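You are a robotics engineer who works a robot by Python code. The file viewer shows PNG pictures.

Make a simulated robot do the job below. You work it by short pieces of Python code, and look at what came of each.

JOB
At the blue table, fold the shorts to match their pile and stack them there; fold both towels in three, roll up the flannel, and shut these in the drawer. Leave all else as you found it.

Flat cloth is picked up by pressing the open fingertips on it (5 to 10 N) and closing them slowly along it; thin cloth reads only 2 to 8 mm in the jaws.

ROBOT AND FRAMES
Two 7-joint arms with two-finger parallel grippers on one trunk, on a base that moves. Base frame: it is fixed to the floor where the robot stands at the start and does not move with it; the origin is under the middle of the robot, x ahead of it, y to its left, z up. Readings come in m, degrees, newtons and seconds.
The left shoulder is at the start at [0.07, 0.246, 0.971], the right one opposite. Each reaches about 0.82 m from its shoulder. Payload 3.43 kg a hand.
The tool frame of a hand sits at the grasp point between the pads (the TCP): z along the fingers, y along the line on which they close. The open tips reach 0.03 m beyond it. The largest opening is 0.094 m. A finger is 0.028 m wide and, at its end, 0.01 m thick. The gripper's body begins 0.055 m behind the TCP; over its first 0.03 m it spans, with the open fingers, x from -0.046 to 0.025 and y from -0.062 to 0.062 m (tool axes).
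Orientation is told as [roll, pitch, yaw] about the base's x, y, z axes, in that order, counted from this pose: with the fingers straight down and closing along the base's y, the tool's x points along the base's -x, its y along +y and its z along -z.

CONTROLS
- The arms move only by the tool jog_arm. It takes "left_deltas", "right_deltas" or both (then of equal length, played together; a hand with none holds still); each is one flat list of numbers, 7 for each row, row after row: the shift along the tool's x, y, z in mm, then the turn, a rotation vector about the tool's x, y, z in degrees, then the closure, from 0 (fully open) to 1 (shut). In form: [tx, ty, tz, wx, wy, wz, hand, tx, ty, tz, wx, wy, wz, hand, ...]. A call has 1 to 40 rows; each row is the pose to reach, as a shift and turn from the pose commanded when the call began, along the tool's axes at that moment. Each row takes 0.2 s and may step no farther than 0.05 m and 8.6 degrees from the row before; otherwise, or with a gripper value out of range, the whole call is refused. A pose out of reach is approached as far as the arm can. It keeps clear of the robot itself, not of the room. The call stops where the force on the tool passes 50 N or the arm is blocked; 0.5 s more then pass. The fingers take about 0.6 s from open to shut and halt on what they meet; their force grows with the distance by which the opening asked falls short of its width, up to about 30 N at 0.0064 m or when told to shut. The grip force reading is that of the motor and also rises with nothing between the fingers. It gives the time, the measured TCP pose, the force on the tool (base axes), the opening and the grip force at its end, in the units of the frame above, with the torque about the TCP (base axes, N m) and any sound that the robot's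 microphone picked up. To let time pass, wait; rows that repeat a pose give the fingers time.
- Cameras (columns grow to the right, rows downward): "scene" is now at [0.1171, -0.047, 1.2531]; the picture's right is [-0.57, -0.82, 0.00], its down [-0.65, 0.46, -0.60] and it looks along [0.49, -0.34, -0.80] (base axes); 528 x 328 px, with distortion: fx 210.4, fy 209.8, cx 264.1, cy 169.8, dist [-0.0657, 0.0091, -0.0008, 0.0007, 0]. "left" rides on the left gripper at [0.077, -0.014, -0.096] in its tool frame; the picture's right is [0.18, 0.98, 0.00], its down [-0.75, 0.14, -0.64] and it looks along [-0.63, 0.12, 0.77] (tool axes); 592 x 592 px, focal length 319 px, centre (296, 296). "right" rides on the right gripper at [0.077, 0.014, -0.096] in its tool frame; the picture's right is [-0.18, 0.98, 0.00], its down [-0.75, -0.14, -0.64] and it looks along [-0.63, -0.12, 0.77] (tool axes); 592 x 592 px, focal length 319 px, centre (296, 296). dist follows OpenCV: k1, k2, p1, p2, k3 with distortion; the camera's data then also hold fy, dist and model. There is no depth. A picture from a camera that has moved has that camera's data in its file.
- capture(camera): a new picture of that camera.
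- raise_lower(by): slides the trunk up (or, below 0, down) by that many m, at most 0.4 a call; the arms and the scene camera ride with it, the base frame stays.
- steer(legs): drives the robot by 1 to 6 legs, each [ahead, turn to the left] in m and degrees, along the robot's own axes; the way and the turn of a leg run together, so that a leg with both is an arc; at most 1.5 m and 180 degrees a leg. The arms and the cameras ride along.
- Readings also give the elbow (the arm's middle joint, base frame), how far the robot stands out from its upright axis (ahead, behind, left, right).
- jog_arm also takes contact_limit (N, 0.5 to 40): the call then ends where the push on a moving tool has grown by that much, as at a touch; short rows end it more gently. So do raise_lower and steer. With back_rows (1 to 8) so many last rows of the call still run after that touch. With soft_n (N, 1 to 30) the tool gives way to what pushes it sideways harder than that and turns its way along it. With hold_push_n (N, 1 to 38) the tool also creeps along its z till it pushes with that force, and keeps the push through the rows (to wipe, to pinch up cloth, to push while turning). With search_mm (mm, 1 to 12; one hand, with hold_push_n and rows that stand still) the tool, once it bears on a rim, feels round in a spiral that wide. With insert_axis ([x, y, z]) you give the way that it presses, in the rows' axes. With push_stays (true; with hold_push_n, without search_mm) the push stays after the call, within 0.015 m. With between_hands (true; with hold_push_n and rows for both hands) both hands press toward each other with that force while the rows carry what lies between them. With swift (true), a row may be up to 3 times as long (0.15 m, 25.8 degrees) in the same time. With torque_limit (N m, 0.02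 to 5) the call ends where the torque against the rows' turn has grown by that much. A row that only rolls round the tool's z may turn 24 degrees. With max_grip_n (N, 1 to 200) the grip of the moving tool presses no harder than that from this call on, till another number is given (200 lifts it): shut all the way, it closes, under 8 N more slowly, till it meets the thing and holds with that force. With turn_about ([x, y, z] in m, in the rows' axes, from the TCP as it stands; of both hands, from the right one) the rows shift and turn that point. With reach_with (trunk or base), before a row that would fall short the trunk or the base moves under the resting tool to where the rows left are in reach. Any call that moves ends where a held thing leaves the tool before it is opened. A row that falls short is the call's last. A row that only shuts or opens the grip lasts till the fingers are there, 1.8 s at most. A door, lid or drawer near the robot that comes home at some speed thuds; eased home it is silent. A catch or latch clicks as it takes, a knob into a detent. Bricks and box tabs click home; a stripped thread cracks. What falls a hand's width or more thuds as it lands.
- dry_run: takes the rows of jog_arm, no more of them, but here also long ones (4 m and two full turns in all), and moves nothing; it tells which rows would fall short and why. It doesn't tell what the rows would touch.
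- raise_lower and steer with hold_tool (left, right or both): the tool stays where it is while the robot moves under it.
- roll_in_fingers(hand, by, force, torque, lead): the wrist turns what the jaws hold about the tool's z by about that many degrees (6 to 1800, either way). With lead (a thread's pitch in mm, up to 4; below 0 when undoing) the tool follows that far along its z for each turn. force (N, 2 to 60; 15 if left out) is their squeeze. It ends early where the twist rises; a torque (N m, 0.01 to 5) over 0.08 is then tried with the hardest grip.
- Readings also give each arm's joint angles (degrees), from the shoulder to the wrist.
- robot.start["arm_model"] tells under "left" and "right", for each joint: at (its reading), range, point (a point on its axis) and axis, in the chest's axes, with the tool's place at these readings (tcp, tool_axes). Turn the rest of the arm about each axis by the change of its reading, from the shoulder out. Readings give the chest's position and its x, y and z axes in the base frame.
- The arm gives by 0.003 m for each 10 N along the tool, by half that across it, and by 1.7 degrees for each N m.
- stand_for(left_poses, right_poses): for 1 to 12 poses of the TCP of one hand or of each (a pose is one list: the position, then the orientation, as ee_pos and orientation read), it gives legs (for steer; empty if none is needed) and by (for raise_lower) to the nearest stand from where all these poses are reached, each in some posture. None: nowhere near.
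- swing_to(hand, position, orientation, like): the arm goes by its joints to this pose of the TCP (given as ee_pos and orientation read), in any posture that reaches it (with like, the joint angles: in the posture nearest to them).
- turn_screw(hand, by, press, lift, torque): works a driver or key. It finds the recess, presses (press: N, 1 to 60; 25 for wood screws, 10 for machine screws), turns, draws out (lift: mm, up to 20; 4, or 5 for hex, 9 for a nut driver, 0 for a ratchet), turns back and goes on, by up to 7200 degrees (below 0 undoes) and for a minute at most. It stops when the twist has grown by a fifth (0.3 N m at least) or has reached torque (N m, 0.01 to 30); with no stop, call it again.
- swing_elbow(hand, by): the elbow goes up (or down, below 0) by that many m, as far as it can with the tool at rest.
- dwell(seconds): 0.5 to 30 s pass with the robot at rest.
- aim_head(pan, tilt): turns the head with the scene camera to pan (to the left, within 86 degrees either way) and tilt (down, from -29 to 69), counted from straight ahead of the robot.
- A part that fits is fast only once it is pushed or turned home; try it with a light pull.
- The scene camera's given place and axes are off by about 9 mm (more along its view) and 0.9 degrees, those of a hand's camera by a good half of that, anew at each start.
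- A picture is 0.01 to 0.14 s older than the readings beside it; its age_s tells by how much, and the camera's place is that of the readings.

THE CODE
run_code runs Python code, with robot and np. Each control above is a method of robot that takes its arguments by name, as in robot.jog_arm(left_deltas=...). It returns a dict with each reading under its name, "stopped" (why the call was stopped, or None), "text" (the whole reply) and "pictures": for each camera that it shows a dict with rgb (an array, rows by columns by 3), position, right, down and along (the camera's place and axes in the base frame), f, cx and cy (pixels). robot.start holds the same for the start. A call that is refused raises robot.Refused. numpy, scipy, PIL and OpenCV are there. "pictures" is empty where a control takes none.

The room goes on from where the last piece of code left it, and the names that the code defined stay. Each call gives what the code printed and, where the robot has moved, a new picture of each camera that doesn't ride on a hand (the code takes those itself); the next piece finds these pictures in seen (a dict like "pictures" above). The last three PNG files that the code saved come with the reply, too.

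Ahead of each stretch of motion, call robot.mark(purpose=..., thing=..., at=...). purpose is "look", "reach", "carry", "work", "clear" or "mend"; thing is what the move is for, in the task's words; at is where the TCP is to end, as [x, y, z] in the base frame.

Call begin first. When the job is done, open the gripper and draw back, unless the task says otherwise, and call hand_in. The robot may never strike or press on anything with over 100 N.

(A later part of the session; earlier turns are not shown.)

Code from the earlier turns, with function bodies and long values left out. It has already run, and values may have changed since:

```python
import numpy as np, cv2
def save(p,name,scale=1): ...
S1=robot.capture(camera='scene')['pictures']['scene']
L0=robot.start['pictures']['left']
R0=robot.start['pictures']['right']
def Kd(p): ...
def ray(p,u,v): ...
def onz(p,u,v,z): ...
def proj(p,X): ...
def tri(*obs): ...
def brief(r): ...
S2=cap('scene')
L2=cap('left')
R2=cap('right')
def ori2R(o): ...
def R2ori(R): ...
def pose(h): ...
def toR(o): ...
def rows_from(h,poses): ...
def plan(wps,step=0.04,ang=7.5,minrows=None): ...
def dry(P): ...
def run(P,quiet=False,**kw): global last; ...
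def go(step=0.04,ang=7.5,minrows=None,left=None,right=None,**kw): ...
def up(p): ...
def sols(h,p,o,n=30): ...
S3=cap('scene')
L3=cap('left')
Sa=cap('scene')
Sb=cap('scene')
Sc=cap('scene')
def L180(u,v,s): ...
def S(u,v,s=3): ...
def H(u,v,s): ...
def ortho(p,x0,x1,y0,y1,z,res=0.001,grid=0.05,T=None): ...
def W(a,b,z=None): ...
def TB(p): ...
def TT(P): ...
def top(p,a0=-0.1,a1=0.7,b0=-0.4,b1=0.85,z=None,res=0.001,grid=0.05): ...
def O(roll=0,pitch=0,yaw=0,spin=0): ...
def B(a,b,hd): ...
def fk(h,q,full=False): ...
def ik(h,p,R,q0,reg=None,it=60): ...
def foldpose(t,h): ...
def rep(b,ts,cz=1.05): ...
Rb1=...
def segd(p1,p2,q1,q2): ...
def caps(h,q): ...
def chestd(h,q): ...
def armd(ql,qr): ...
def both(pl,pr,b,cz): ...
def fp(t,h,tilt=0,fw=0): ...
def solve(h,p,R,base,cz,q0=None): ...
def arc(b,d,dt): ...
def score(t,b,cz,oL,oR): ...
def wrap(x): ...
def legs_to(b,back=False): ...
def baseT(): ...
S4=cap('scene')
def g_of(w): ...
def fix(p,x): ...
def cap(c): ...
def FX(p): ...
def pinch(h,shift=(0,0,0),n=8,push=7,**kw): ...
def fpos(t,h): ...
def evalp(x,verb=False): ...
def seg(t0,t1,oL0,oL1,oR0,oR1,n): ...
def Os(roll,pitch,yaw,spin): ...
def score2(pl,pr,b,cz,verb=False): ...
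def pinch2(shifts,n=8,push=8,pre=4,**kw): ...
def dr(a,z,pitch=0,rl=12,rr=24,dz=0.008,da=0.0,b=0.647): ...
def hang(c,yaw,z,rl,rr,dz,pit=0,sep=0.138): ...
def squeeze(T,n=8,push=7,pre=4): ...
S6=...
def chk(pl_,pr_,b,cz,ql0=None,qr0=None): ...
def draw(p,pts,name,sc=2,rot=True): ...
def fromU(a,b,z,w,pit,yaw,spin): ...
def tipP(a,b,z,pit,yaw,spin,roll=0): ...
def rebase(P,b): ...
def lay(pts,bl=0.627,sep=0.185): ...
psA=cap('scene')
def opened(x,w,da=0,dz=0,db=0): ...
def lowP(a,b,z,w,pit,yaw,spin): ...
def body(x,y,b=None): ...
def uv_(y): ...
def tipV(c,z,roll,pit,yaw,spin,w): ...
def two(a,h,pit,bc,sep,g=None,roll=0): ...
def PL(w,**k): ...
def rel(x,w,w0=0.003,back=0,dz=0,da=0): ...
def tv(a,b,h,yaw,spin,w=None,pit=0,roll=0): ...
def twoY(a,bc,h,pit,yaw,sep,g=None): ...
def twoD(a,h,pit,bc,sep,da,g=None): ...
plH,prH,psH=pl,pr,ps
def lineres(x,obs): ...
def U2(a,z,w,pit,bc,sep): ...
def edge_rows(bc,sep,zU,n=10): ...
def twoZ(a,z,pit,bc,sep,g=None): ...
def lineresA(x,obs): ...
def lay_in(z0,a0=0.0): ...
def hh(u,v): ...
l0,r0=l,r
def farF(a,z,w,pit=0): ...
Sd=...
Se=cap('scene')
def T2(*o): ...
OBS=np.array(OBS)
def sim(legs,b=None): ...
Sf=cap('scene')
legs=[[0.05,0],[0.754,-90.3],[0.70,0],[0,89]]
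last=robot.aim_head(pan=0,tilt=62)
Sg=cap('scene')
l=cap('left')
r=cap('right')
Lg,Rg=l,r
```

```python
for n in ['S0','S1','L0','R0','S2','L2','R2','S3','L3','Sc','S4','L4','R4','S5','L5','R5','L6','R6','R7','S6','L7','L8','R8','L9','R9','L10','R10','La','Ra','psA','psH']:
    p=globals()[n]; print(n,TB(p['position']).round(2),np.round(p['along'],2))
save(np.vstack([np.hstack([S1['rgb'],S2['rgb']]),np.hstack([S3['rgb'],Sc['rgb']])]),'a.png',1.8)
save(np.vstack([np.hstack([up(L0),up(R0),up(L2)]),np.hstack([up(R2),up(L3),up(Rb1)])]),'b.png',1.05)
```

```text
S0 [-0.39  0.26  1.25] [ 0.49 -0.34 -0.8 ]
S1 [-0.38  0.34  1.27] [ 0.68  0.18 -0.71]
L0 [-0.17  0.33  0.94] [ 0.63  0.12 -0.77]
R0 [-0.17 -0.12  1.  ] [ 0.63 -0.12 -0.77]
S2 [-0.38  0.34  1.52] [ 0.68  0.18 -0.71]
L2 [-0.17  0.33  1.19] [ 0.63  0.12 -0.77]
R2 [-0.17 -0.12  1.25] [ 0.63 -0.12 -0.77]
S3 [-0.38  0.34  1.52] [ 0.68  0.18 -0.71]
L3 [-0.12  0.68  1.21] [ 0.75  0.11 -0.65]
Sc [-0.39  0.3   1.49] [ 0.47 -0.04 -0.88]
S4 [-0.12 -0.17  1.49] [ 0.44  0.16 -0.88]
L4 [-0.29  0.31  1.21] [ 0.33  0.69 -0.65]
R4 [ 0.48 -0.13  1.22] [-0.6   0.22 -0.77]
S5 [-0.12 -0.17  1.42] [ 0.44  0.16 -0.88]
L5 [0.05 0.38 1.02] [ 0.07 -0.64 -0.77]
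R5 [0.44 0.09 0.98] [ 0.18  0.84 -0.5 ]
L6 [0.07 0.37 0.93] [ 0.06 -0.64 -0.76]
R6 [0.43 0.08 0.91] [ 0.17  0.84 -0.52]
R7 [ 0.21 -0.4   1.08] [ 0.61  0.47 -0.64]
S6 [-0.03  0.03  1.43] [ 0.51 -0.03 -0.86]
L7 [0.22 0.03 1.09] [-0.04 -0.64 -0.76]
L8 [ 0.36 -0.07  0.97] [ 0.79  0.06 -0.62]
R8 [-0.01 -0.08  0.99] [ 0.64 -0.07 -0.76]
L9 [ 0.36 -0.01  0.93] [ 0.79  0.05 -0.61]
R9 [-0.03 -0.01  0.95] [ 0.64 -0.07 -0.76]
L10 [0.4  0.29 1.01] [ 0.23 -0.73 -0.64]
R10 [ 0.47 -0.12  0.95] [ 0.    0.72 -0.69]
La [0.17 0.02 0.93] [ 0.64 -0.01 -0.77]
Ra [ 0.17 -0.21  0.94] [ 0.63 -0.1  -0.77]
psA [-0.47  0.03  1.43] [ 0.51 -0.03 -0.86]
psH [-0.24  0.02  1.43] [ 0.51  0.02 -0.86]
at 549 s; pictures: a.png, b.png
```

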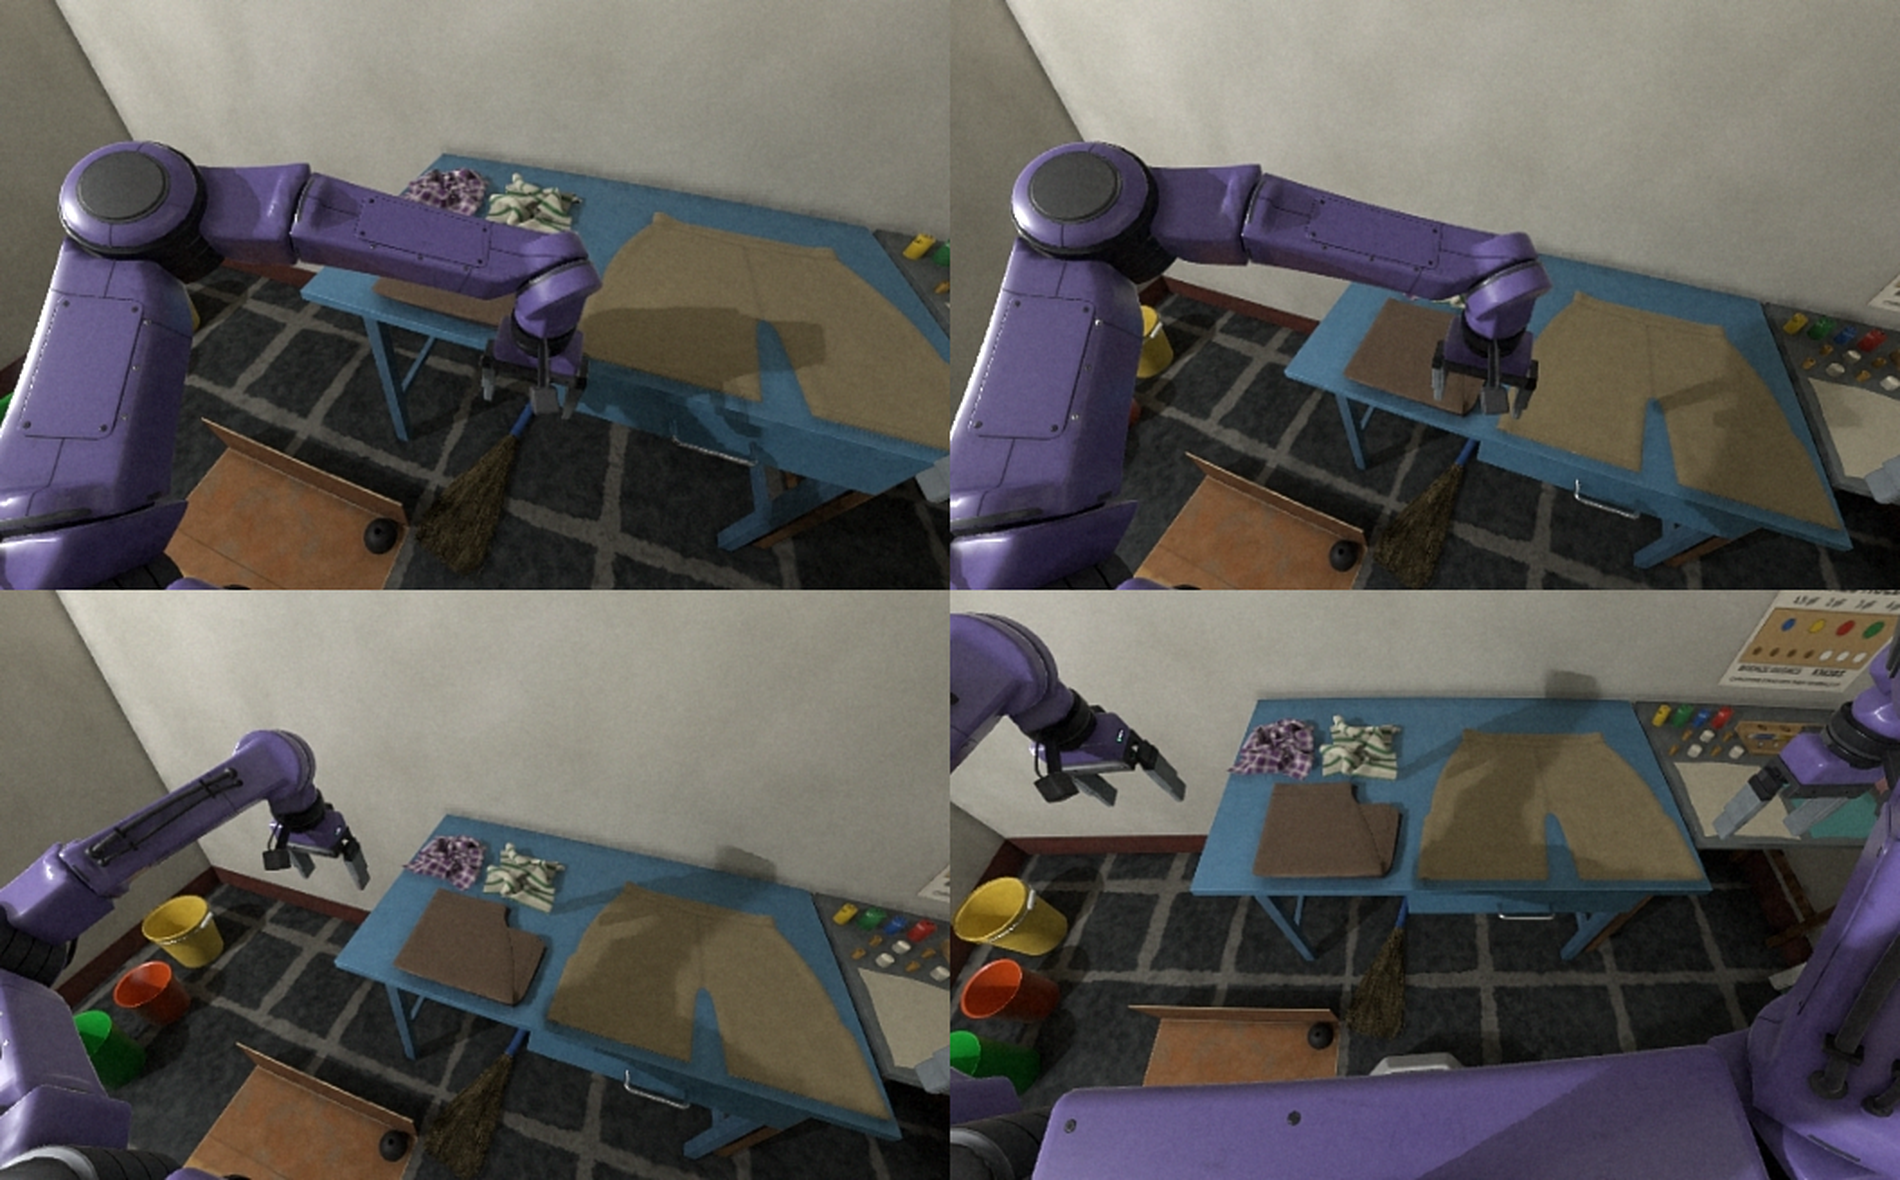

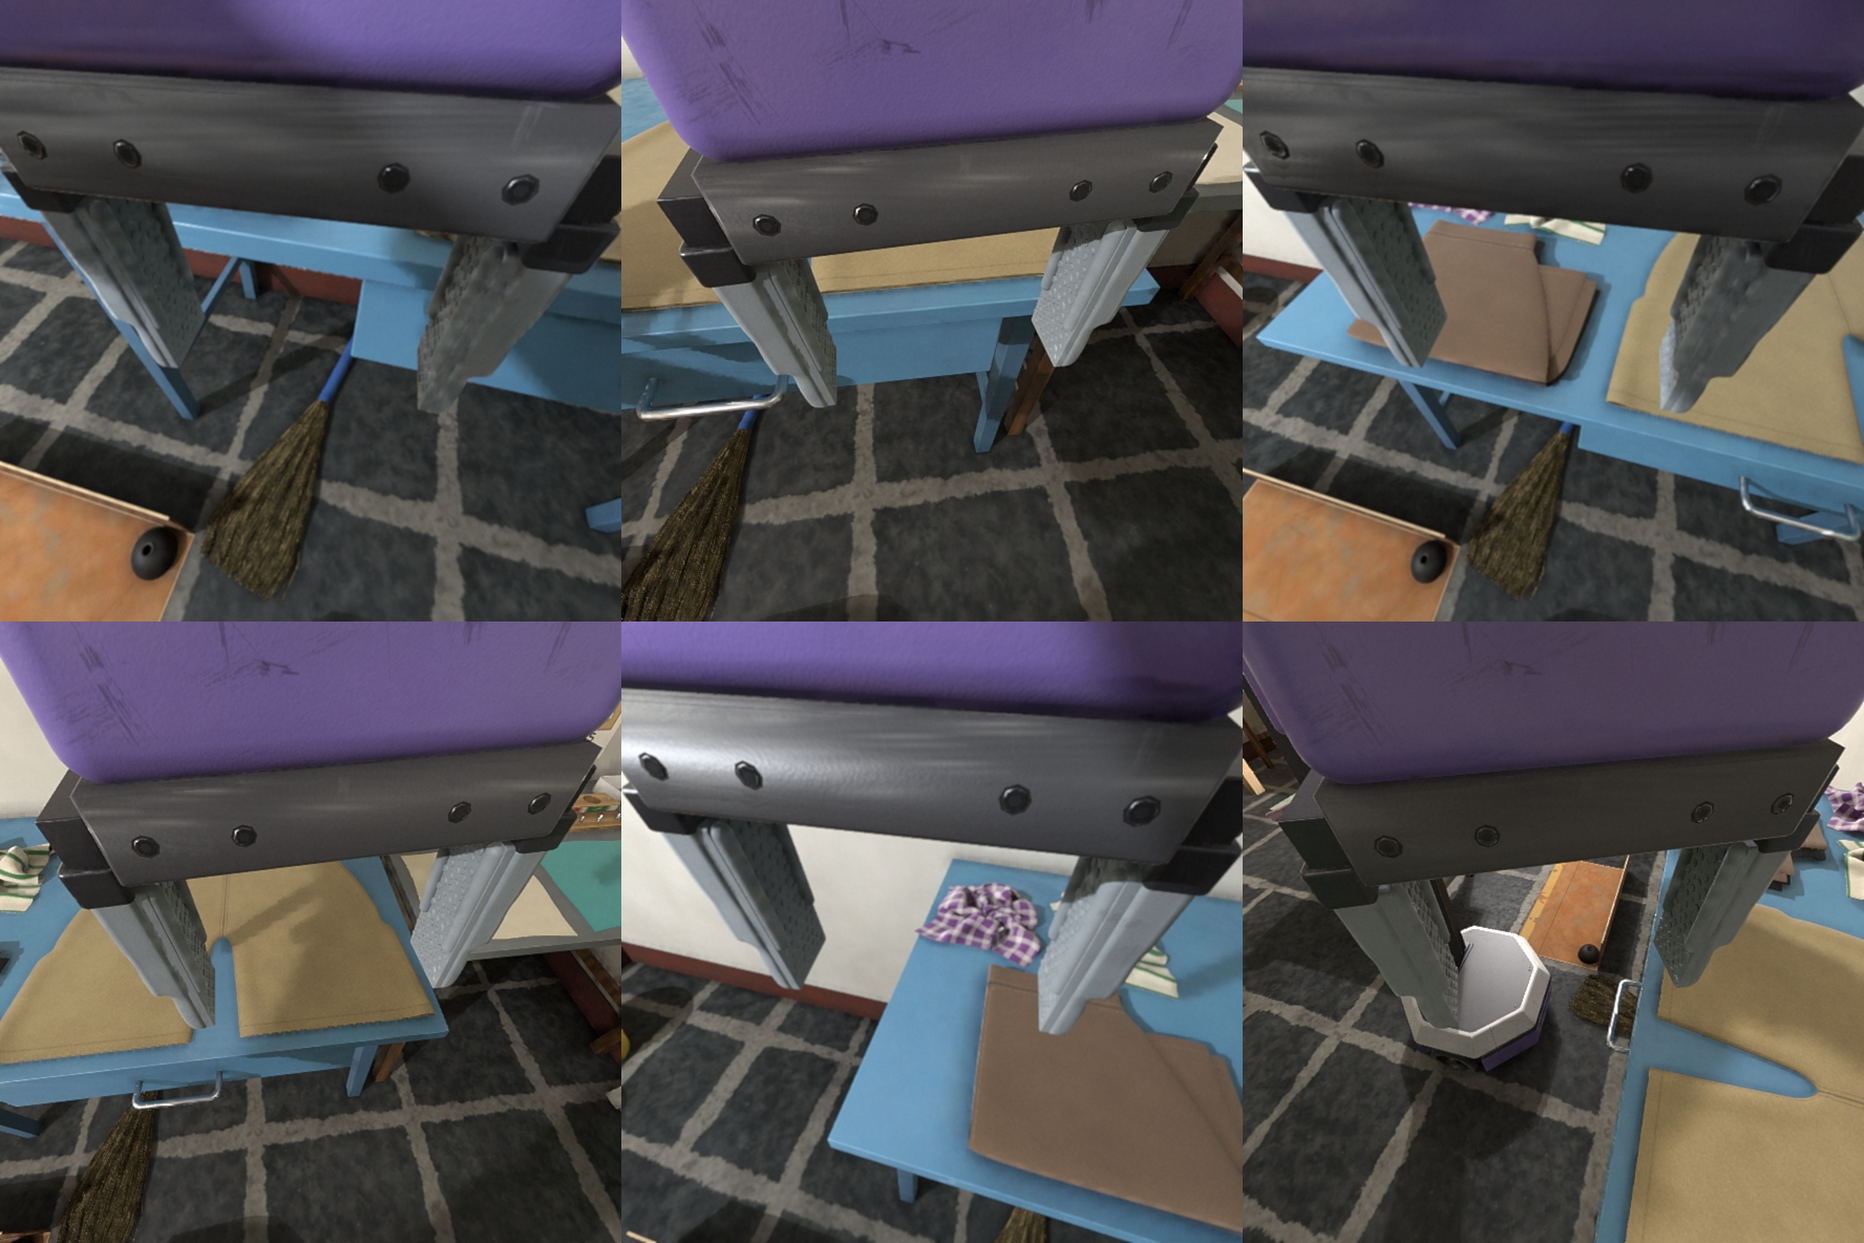

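```python
def crop(p,u0,u1,v0,v1,sc,rot=False):
    im=(up(p) if rot else p['rgb'])[v0:v1,u0:u1]; return cv2.resize(im,None,fx=sc,fy=sc,interpolation=cv2.INTER_LANCZOS4)
A=np.hstack([crop(Sg,95,215,85,165,7),crop(Sf,340,460,125,205,7)])
Bm=np.hstack([crop(Sd,400,520,45,125,7),crop(Sb,370,490,135,215,7)])
save(np.vstack([A,Bm]),'a.png')
save(np.vstack([np.hstack([psA['rgb'],psH['rgb']]),np.hstack([S4['rgb'],S6['rgb']])]),'b.png',1.8)
save(np.hstack([crop(Se,0,120,100,328,4),crop(Sb,408,528,100,328,4),crop(Se,110,350,30,144,4)[:,:960].repeat(1,0) if False else np.zeros((912,10,3),np.uint8)]),'c.png')
```

```text
at 549 s; pictures: a.png, b.png, c.png
```

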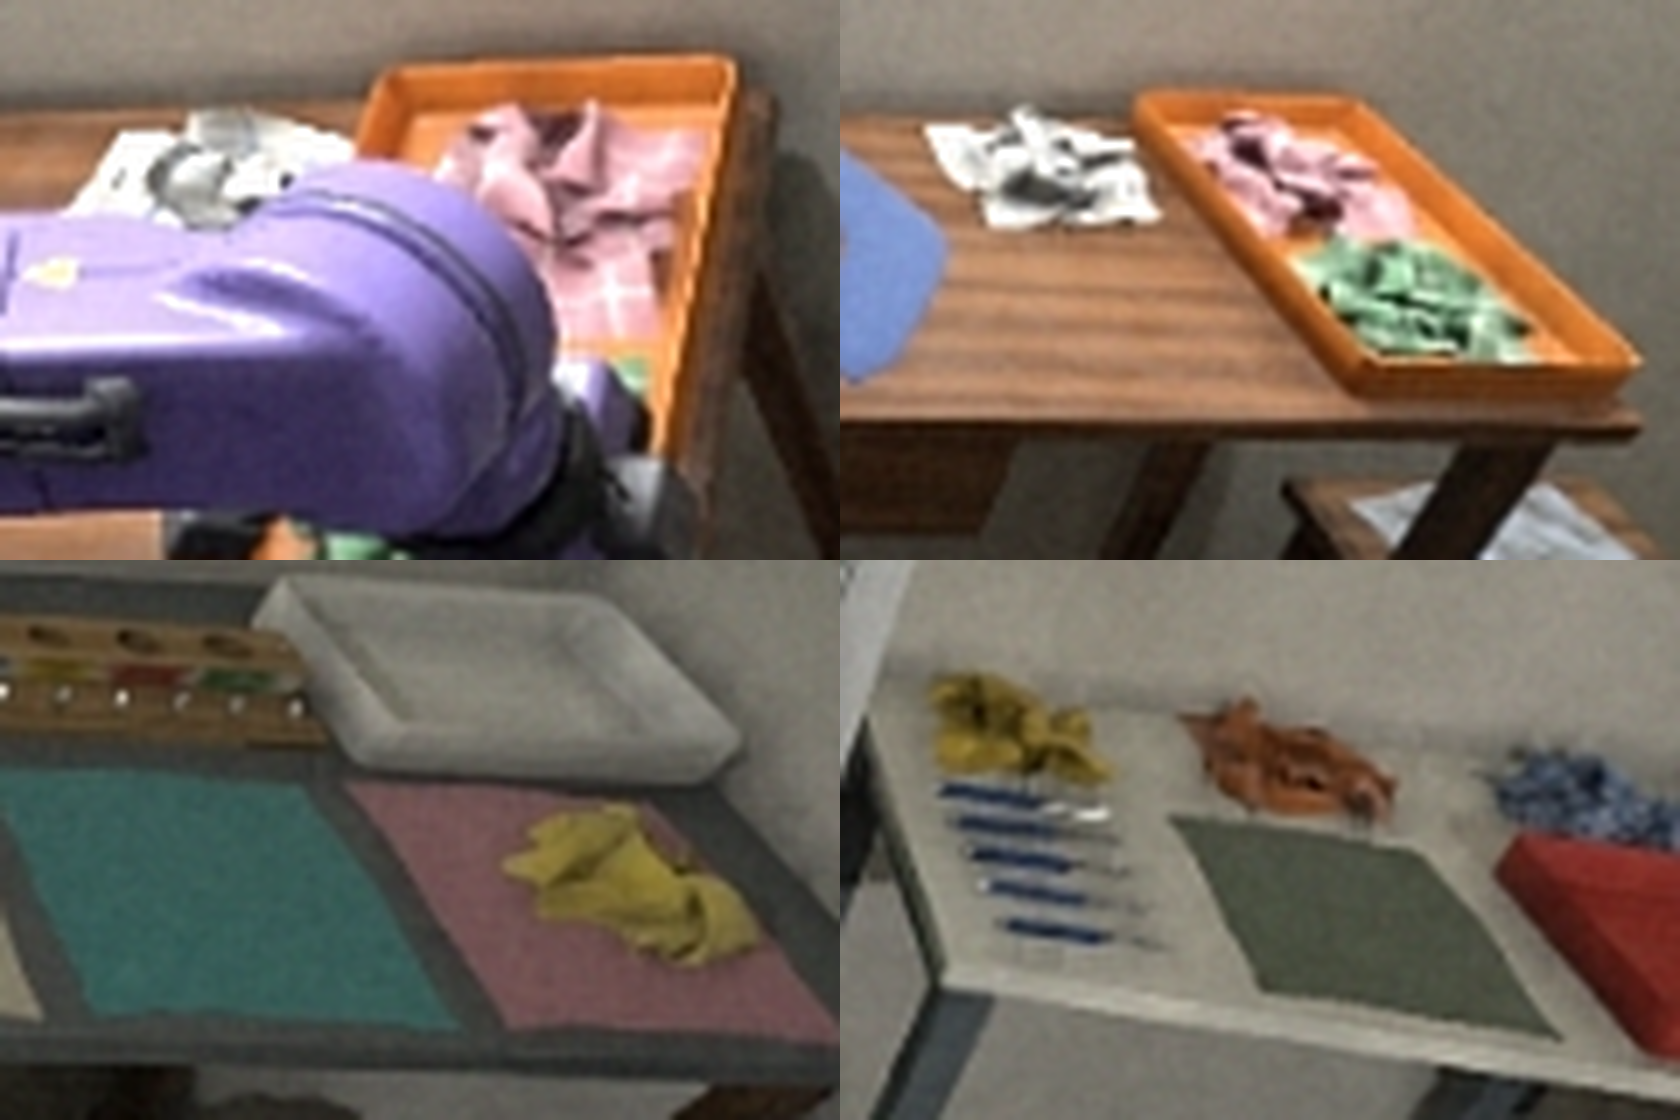

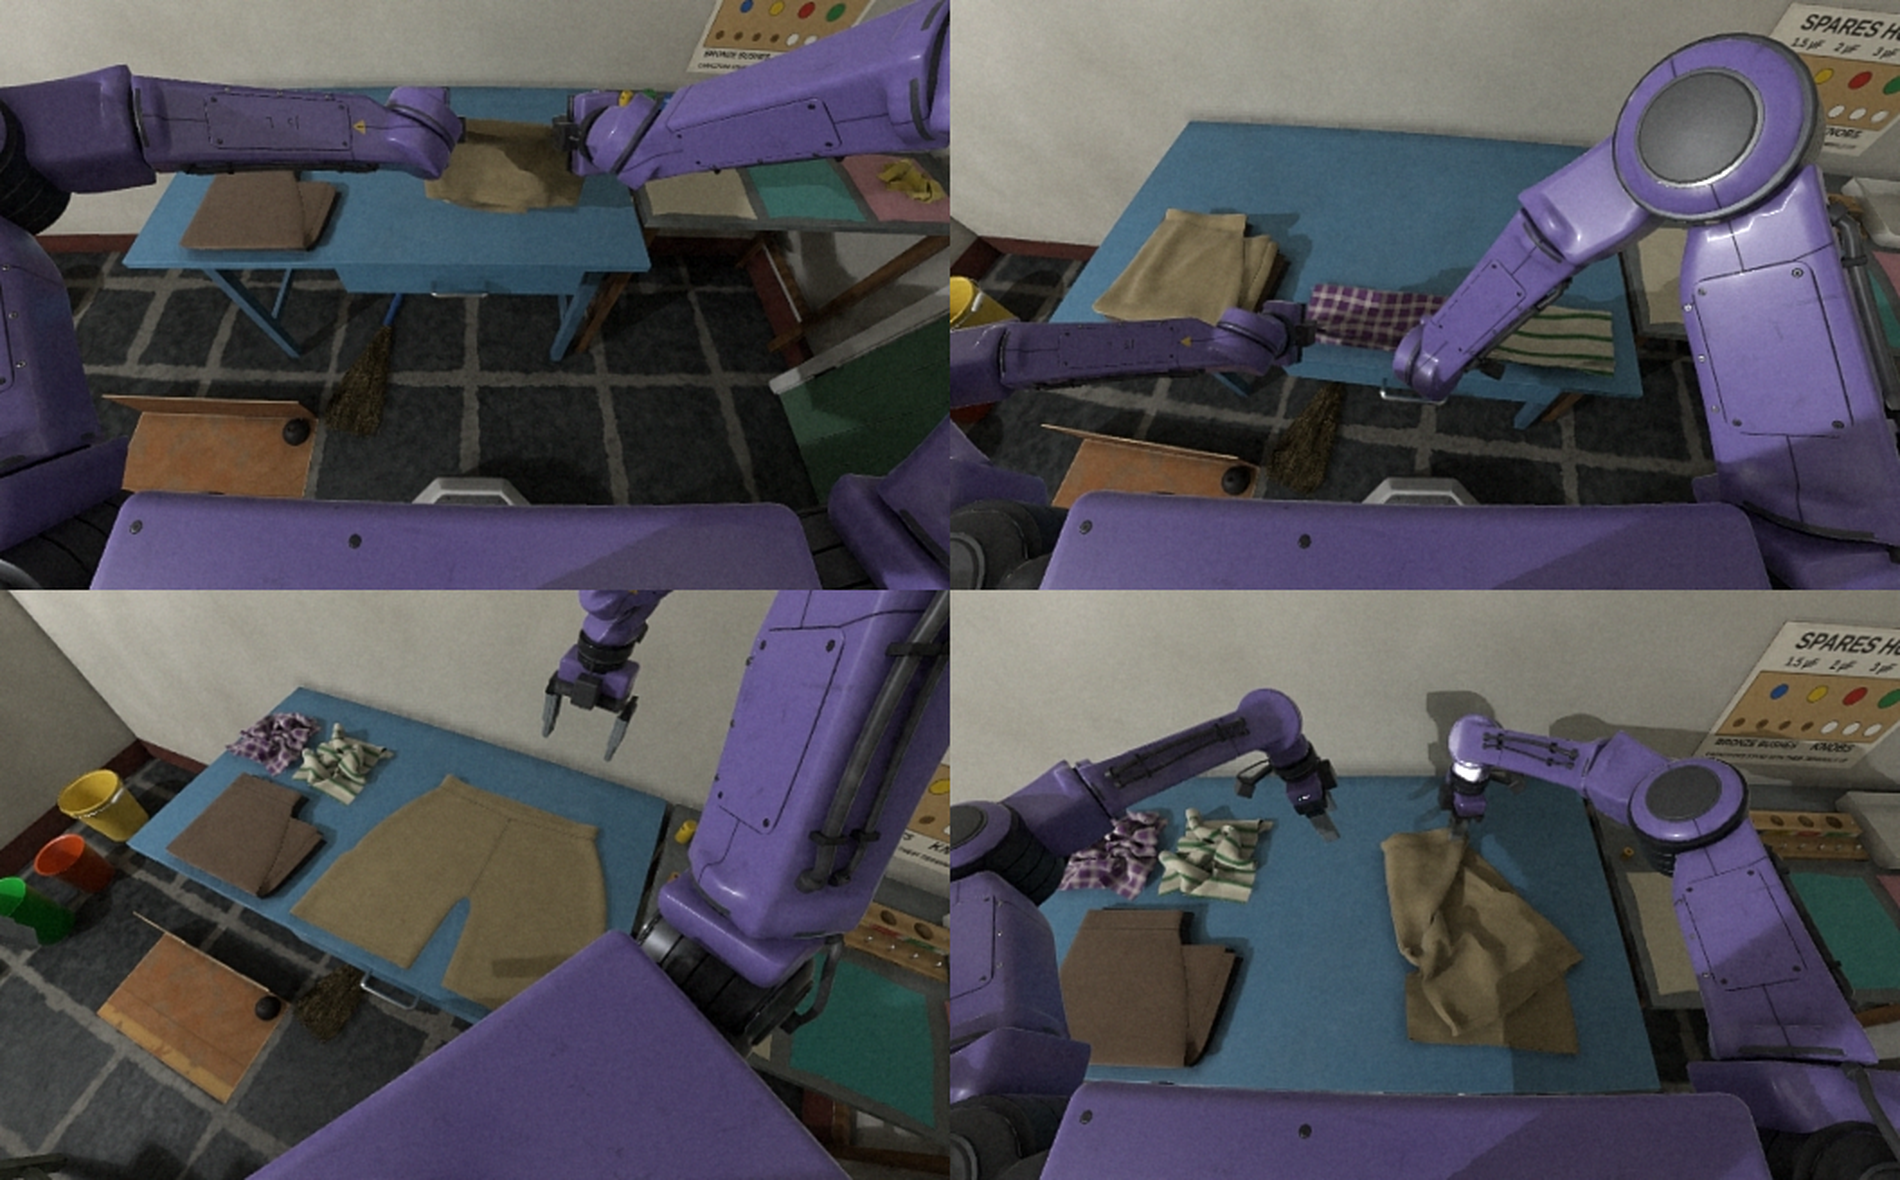

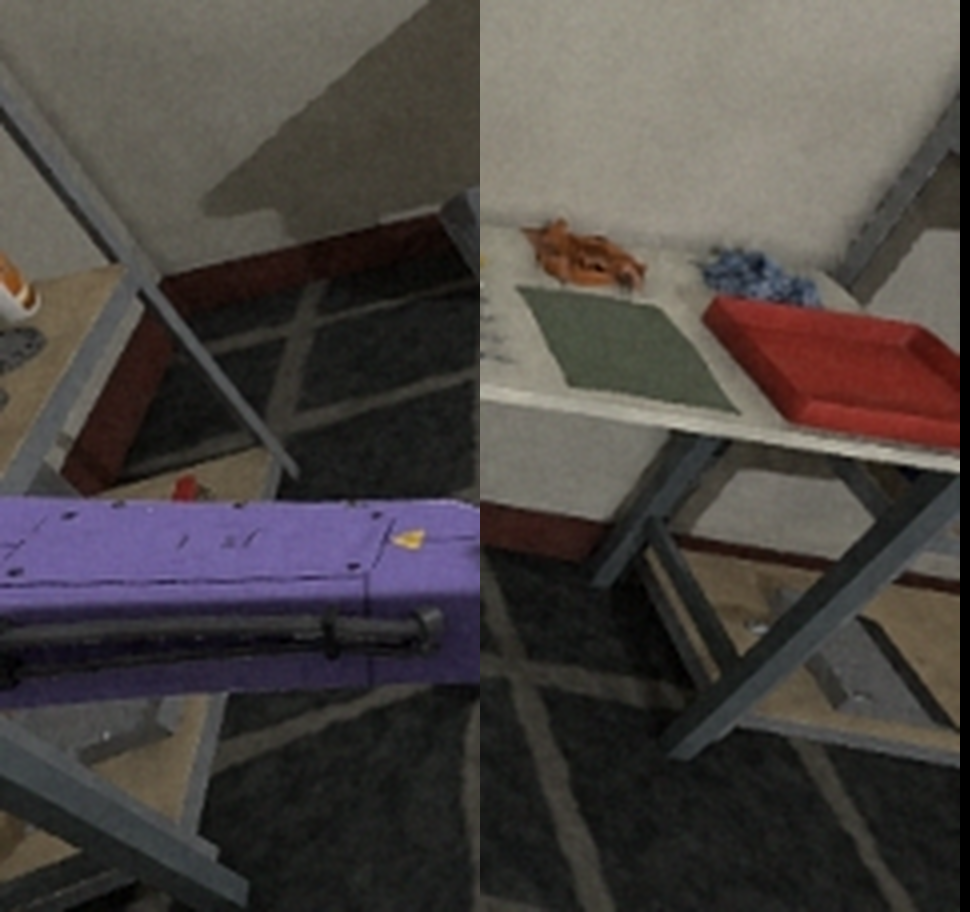

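```python
robot.mark(purpose='look',thing='flannel',at=[float(x) for x in last['right_ee_pos']])
last=robot.aim_head(pan=-86,tilt=42)
Sh=cap('scene'); save(Sh,'s.png',3)
save(top(Sh,-0.6,0.8,-0.6,1.4,z=0.0,res=0.002,grid=0.1),'t.png')
```

```text
at 551 s; pictures: scene, s.png, t.png
```

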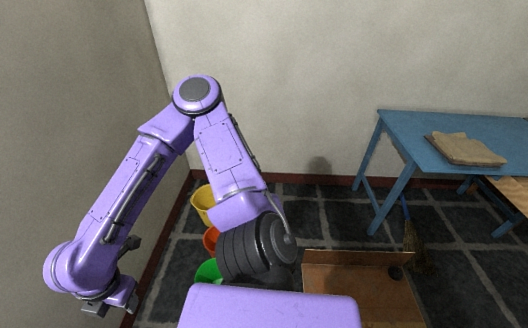

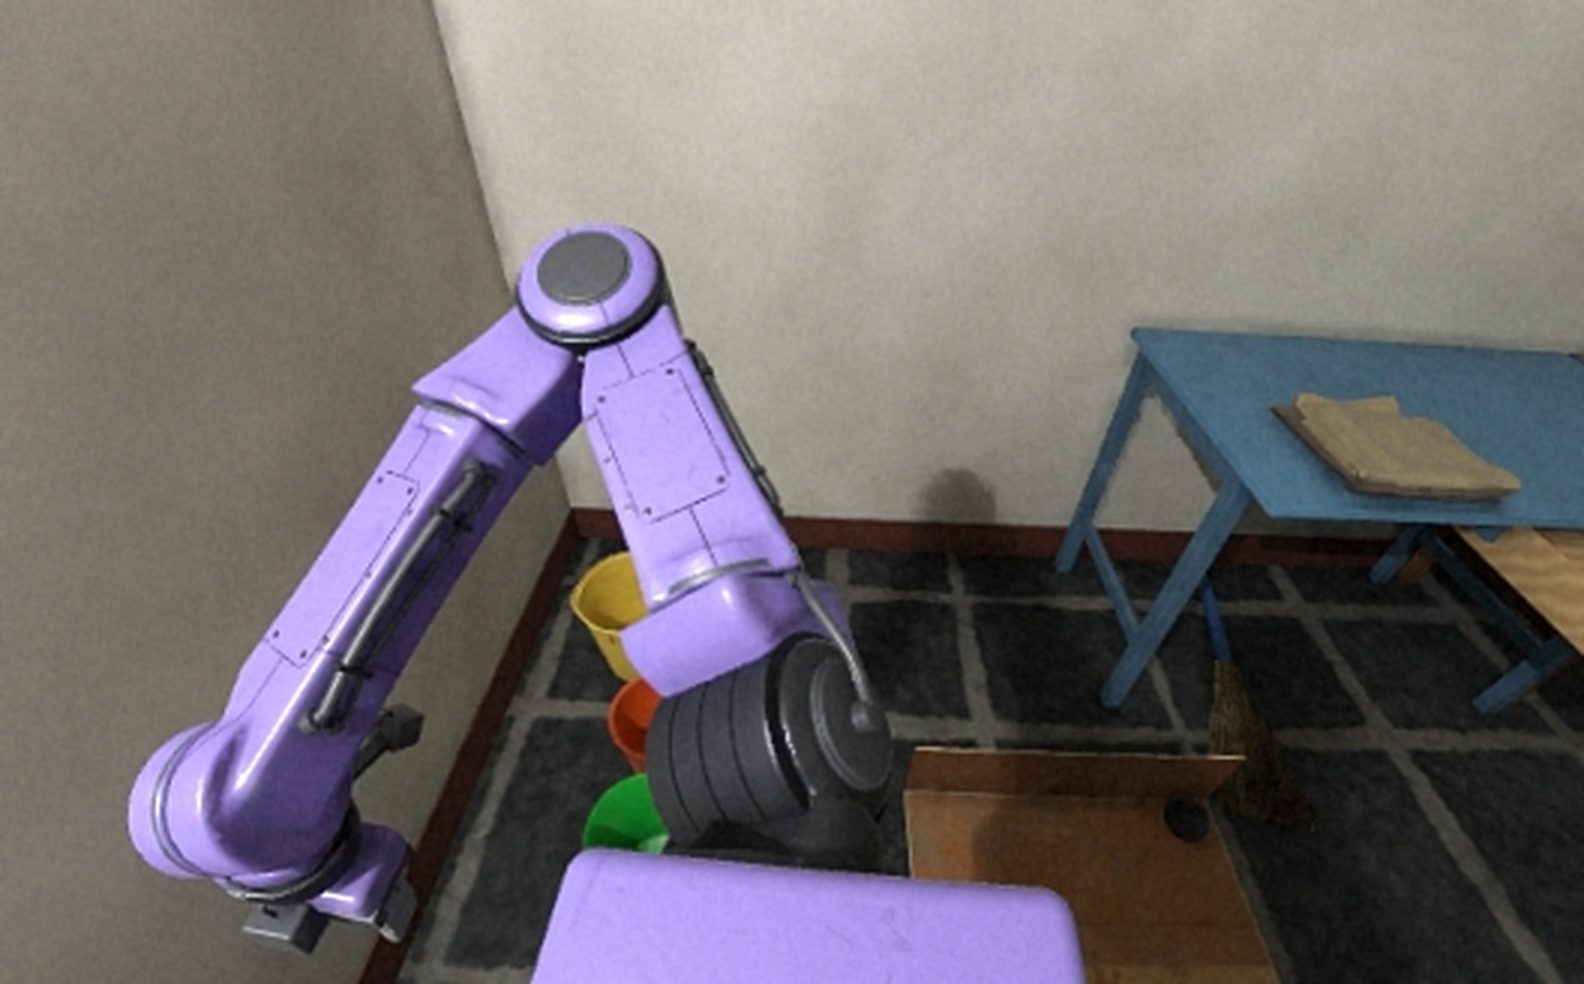

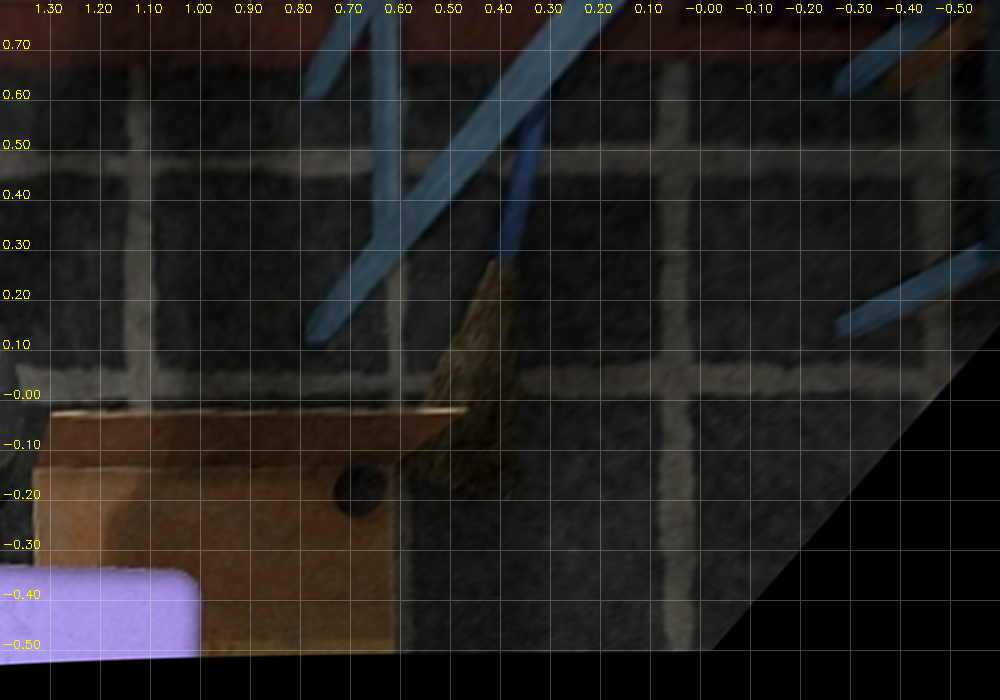

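```python
from scipy import ndimage as ndi
def g(p,z,box=(-1.12,-0.72,1.88,2.28),res=0.001):
    im=top(p,*box,z=z,res=res,grid=0).astype(np.float32)
    return im
zs=np.arange(0.435,0.485,0.001); sc=[]
for z in zs:
    a=g(Lg,z).mean(2); b=g(Rg,z).mean(2)
    a=ndi.gaussian_filter(a,1.5)-ndi.gaussian_filter(a,8); b=ndi.gaussian_filter(b,1.5)-ndi.gaussian_filter(b,8)
    f=lambda x: ndi.gaussian_filter(x,12)
    sc.append(f(a*b)/np.sqrt(f(a*a)*f(b*b)+1e-3))
sc=np.array(sc); zi=zs[sc.argmax(0)]; q=sc.max(0)
np.set_printoptions(linewidth=200,precision=3,suppress=True)
for i in range(30,380,20):
    print('a=%.3f'%(-0.72-i*0.001),' '.join(('%3d'%round(zi[i,j]*1000) if q[i,j]>0.75 else '  .') for j in range(50,370,20)))
save(np.hstack([crop(Lg,180,340,320,480,5,True),crop(Rg,250,410,295,455,5,True)]),'a.png')
```

```text
a=-0.750   .   .   .   . 451 451   .   . 451 451 451 451 451 452   .   .
a=-0.770   .   .   .   .   .   .   .   .   .   .   .   .   .   .   .   .
a=-0.790   .   .   .   . 458 458 458 458 458 458 458 457 457 457   .   .
a=-0.810   .   .   .   .   . 457 457 457 458 457 457 457 457 456   .   .
a=-0.830   .   .   .   .   . 455 455 455 456 456 456 456 457 456   .   .
a=-0.850   .   .   .   . 454 455 455 455 455 455 455 456 455 454   .   .
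a=-0.870 453 456 455 455 455 456 456 456 455 455 455 455 455   .   .   .
a=-0.890 456 456 456 456 456 456 456 456 456 456 456 456 456 457   .   .
a=-0.910   . 456 456   . 455 456 456 456 456 456 456 456 456 456   .   .
a=-0.930   .   .   .   .   . 455 455 455 455 456 456 456 456 456   .   .
a=-0.950   .   .   .   .   . 455 455 455 455 456 455 455 456 456   .   .
a=-0.970   .   .   .   .   . 456 456 456 456 456 456 455 456 456   .   .
a=-0.990   .   .   .   .   . 456 456 456 456 456 456 456 456 456   .   .
a=-1.010   .   .   .   .   . 456 456 456 456 456 456 456 456 456   .   .
a=-1.030   .   .   .   .   . 456 455 456 456 456 456 456 456   .   .   .
a=-1.050   .   .   .   .   . 456 456 456 456 455 456 456   .   .   .   .
a=-1.070   .   .   .   .   .   .   .   .   .   .   .   .   .   .   .   .
a=-1.090   .   .   .   .   .   .   .   .   .   .   .   .   .   .   .   .
at 551 s; pictures: a.png
```

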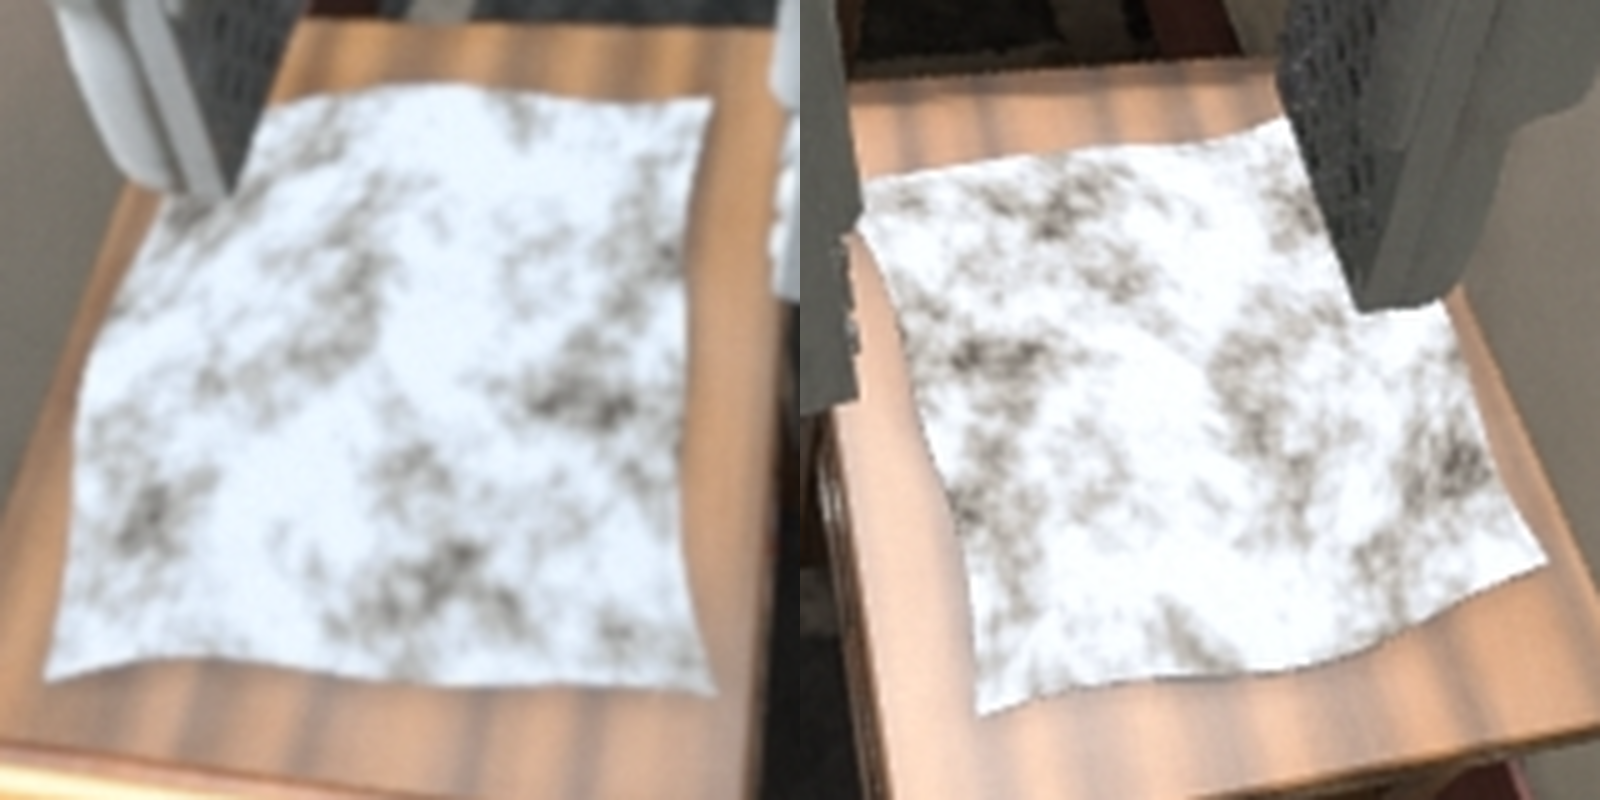

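```python
def tp(a,b,z,pit,yaw,spin,w=None,roll=0):
    R=O(roll,pit,yaw,spin); return (W(a,b,z)-0.03*R[:,2],R,None if w is None else g_of(w))
for pit in (-10,-20,-28):
    w=[tp(-0.76,1.93,0.75,-15,88.5,90,0.044),tp(-0.815,1.975,0.52,pit,90,90,0.044),tp(-0.815,1.98,0.456,pit,90,90,0.044)]
    P=plan({'right':w},step=0.04); d=dry(P)
print(last['right_orientation'],TB(pose('right')[0]),TB(pose('left')[0]))
```

```text
DRY 14 rows: every row is in reach
DRY 14 rows: every row is in reach
DRY 14 rows: every row is in reach
[-10.1, -0.1, 174.2] [-0.695  1.886  0.949] [-1.095  1.897  0.949]
at 551 s; pictures: scene
```

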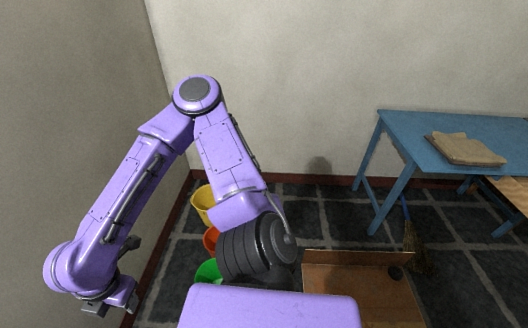

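```python
robot.mark(purpose='look',thing='cloth on the stool (is it the flannel?)',at=[float(x) for x in W(-0.815,1.975,0.525)])
w=[tp(-0.76,1.93,0.75,-12,88.5,90,0.044),tp(-0.812,1.972,0.55,-10,90,90,0.044),tp(-0.815,1.975,0.495,-10,90,90,0.044)]
P=plan({'right':w},step=[0.045,0.045,0.025]); run(P)
r=cap('right'); Rs=r; save(up(r),'h.png',2)
```

```text
stopped None; time_s 554.1; 
left [-0.4565, 1.6352, 0.9493] [9.7, 0.4, -6.2] F [-1.4, -0.1, 0.1] open 0.0439 grip 0.0 q [132.1, 59.8, 43.8, 139.3, -70.3, -79.4, 5.9]
right [-0.1711, 1.6868, 0.5252] [-10.0, -0.1, 175.6] F [0.3, -0.4, 0.4] open 0.0442 grip 0.1 q [59.5, 1.3, 41.5, 51.0, -96.6, -35.3, -5.0]
base [-0.295, 1.2453, 84.1] chest [-0.2954, 1.2431, 1.1545] out [0.49, 0.27, 0.56, 0.31] head [-85.9, 42.0]
EXTRA ["right joints allow a turn about the tool's z of: [180.0, -160.0]"]
at 554 s; pictures: scene, h.png
```

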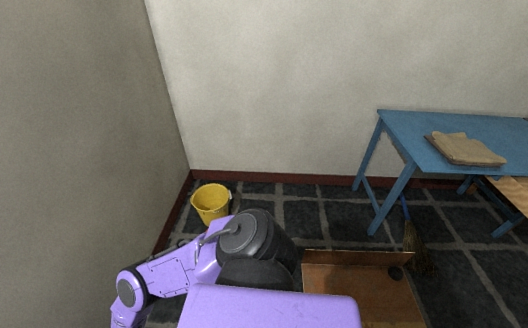

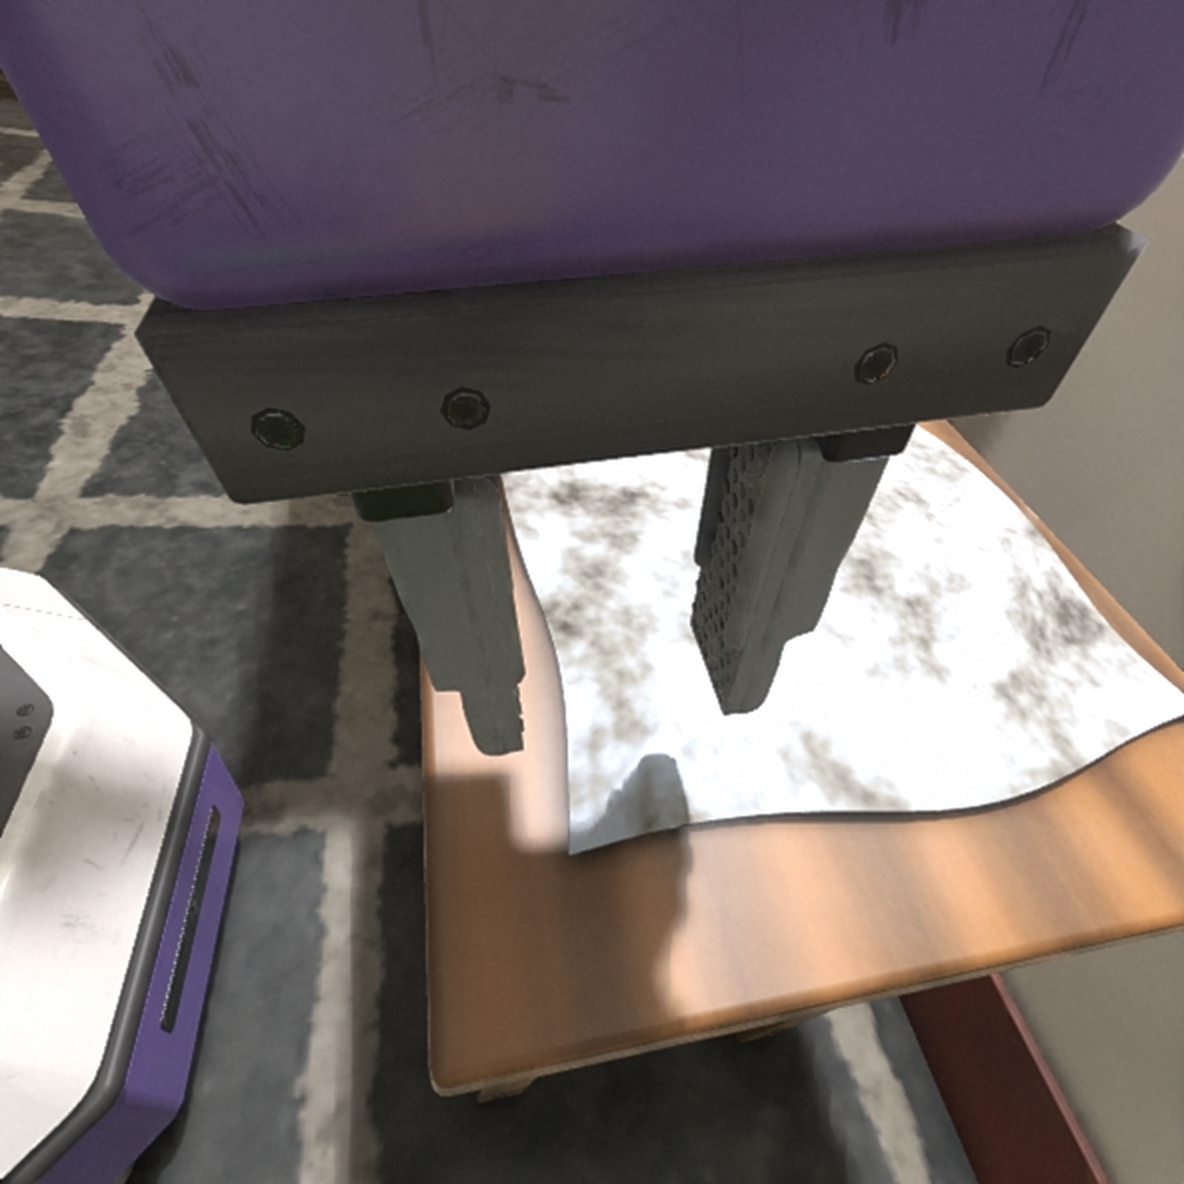

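```python
a=crop(Rs,270,370,360,440,8,True); b=crop(r0,420,520,340,420,8,True)
save(np.hstack([a,b]),'a.png')
```

```text
at 554 s; pictures: a.png
```

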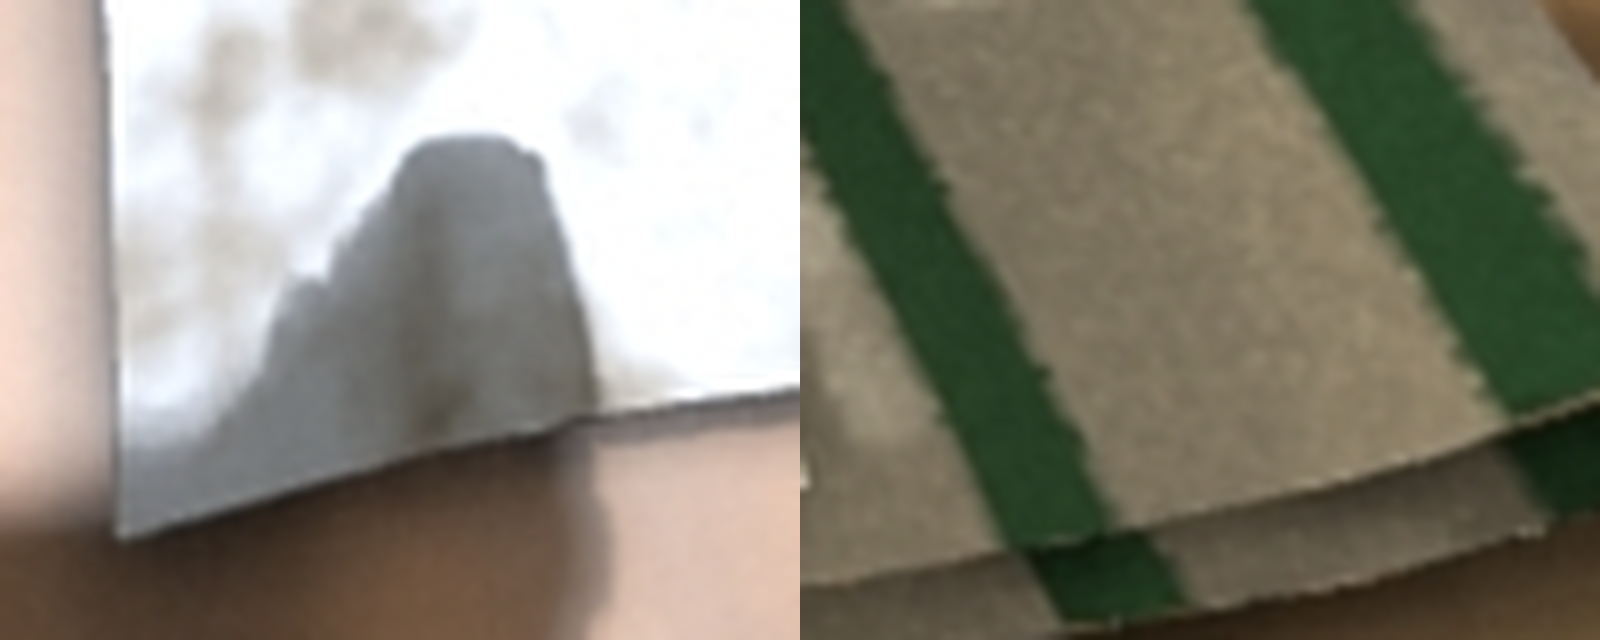

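```python
robot.mark(purpose='clear',thing='rag on the stool (left as it is)',at=[float(x) for x in W(-0.695,1.886,0.949)])
w=[tp(-0.80,1.96,0.60,-10,90,90,0.044),tp(-0.74,1.92,0.78,-10,89,90,0.044),tp(-0.695,1.89,0.92,-10,88.5,90,0.044)]
P=plan({'right':w},step=0.048); run(P,quiet=True)
last=robot.aim_head(pan=0,tilt=36)
OBS=np.vstack([OBS,[(-2.175,1.677)]])
b=baseT(); legs=[[0,180-b[2]-0.8],[0.70,0],[0.754,90.0]]
sim(legs)
robot.mark(purpose='look',thing='flannel',at=[float(x) for x in W(-2.08,0.66,0.95)])
last=robot.steer(legs=legs); brief(last); print(baseT())
Si=cap('scene'); save(Si,'s.png',3)
```

```text
[ -0.904   1.52  179.2  ] clear [0.385 0.   ]
[ -1.604   1.53  179.2  ] clear [0.382 0.276]
[ -2.091   1.057 269.2  ] clear [0.363 0.483]
stopped None; time_s 571.0; 
left [-1.3337, 0.4574, 0.9492] [9.7, 0.4, 175.9] F [1.2, 0.1, 0.2] open 0.0439 grip 0.0 q [132.2, 59.8, 43.6, 139.4, -70.3, -79.3, 5.9]
right [-1.7325, 0.4859, 0.9491] [-10.1, 0.0, -3.6] F [-0.2, -0.5, -0.2] open 0.0442 grip 0.1 q [141.4, 53.4, 34.4, 139.9, -70.3, -69.8, 3.8]
base [-1.5082, 0.8444, -93.9] chest [-1.5095, 0.8431, 1.1549] out [0.41, 0.27, 0.56, 0.54] head [0.0, 36.0]
EXTRA ['cut short: leg 3']
[ -2.083   1.028 -89.5  ]
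at 571 s; pictures: scene, s.png
```

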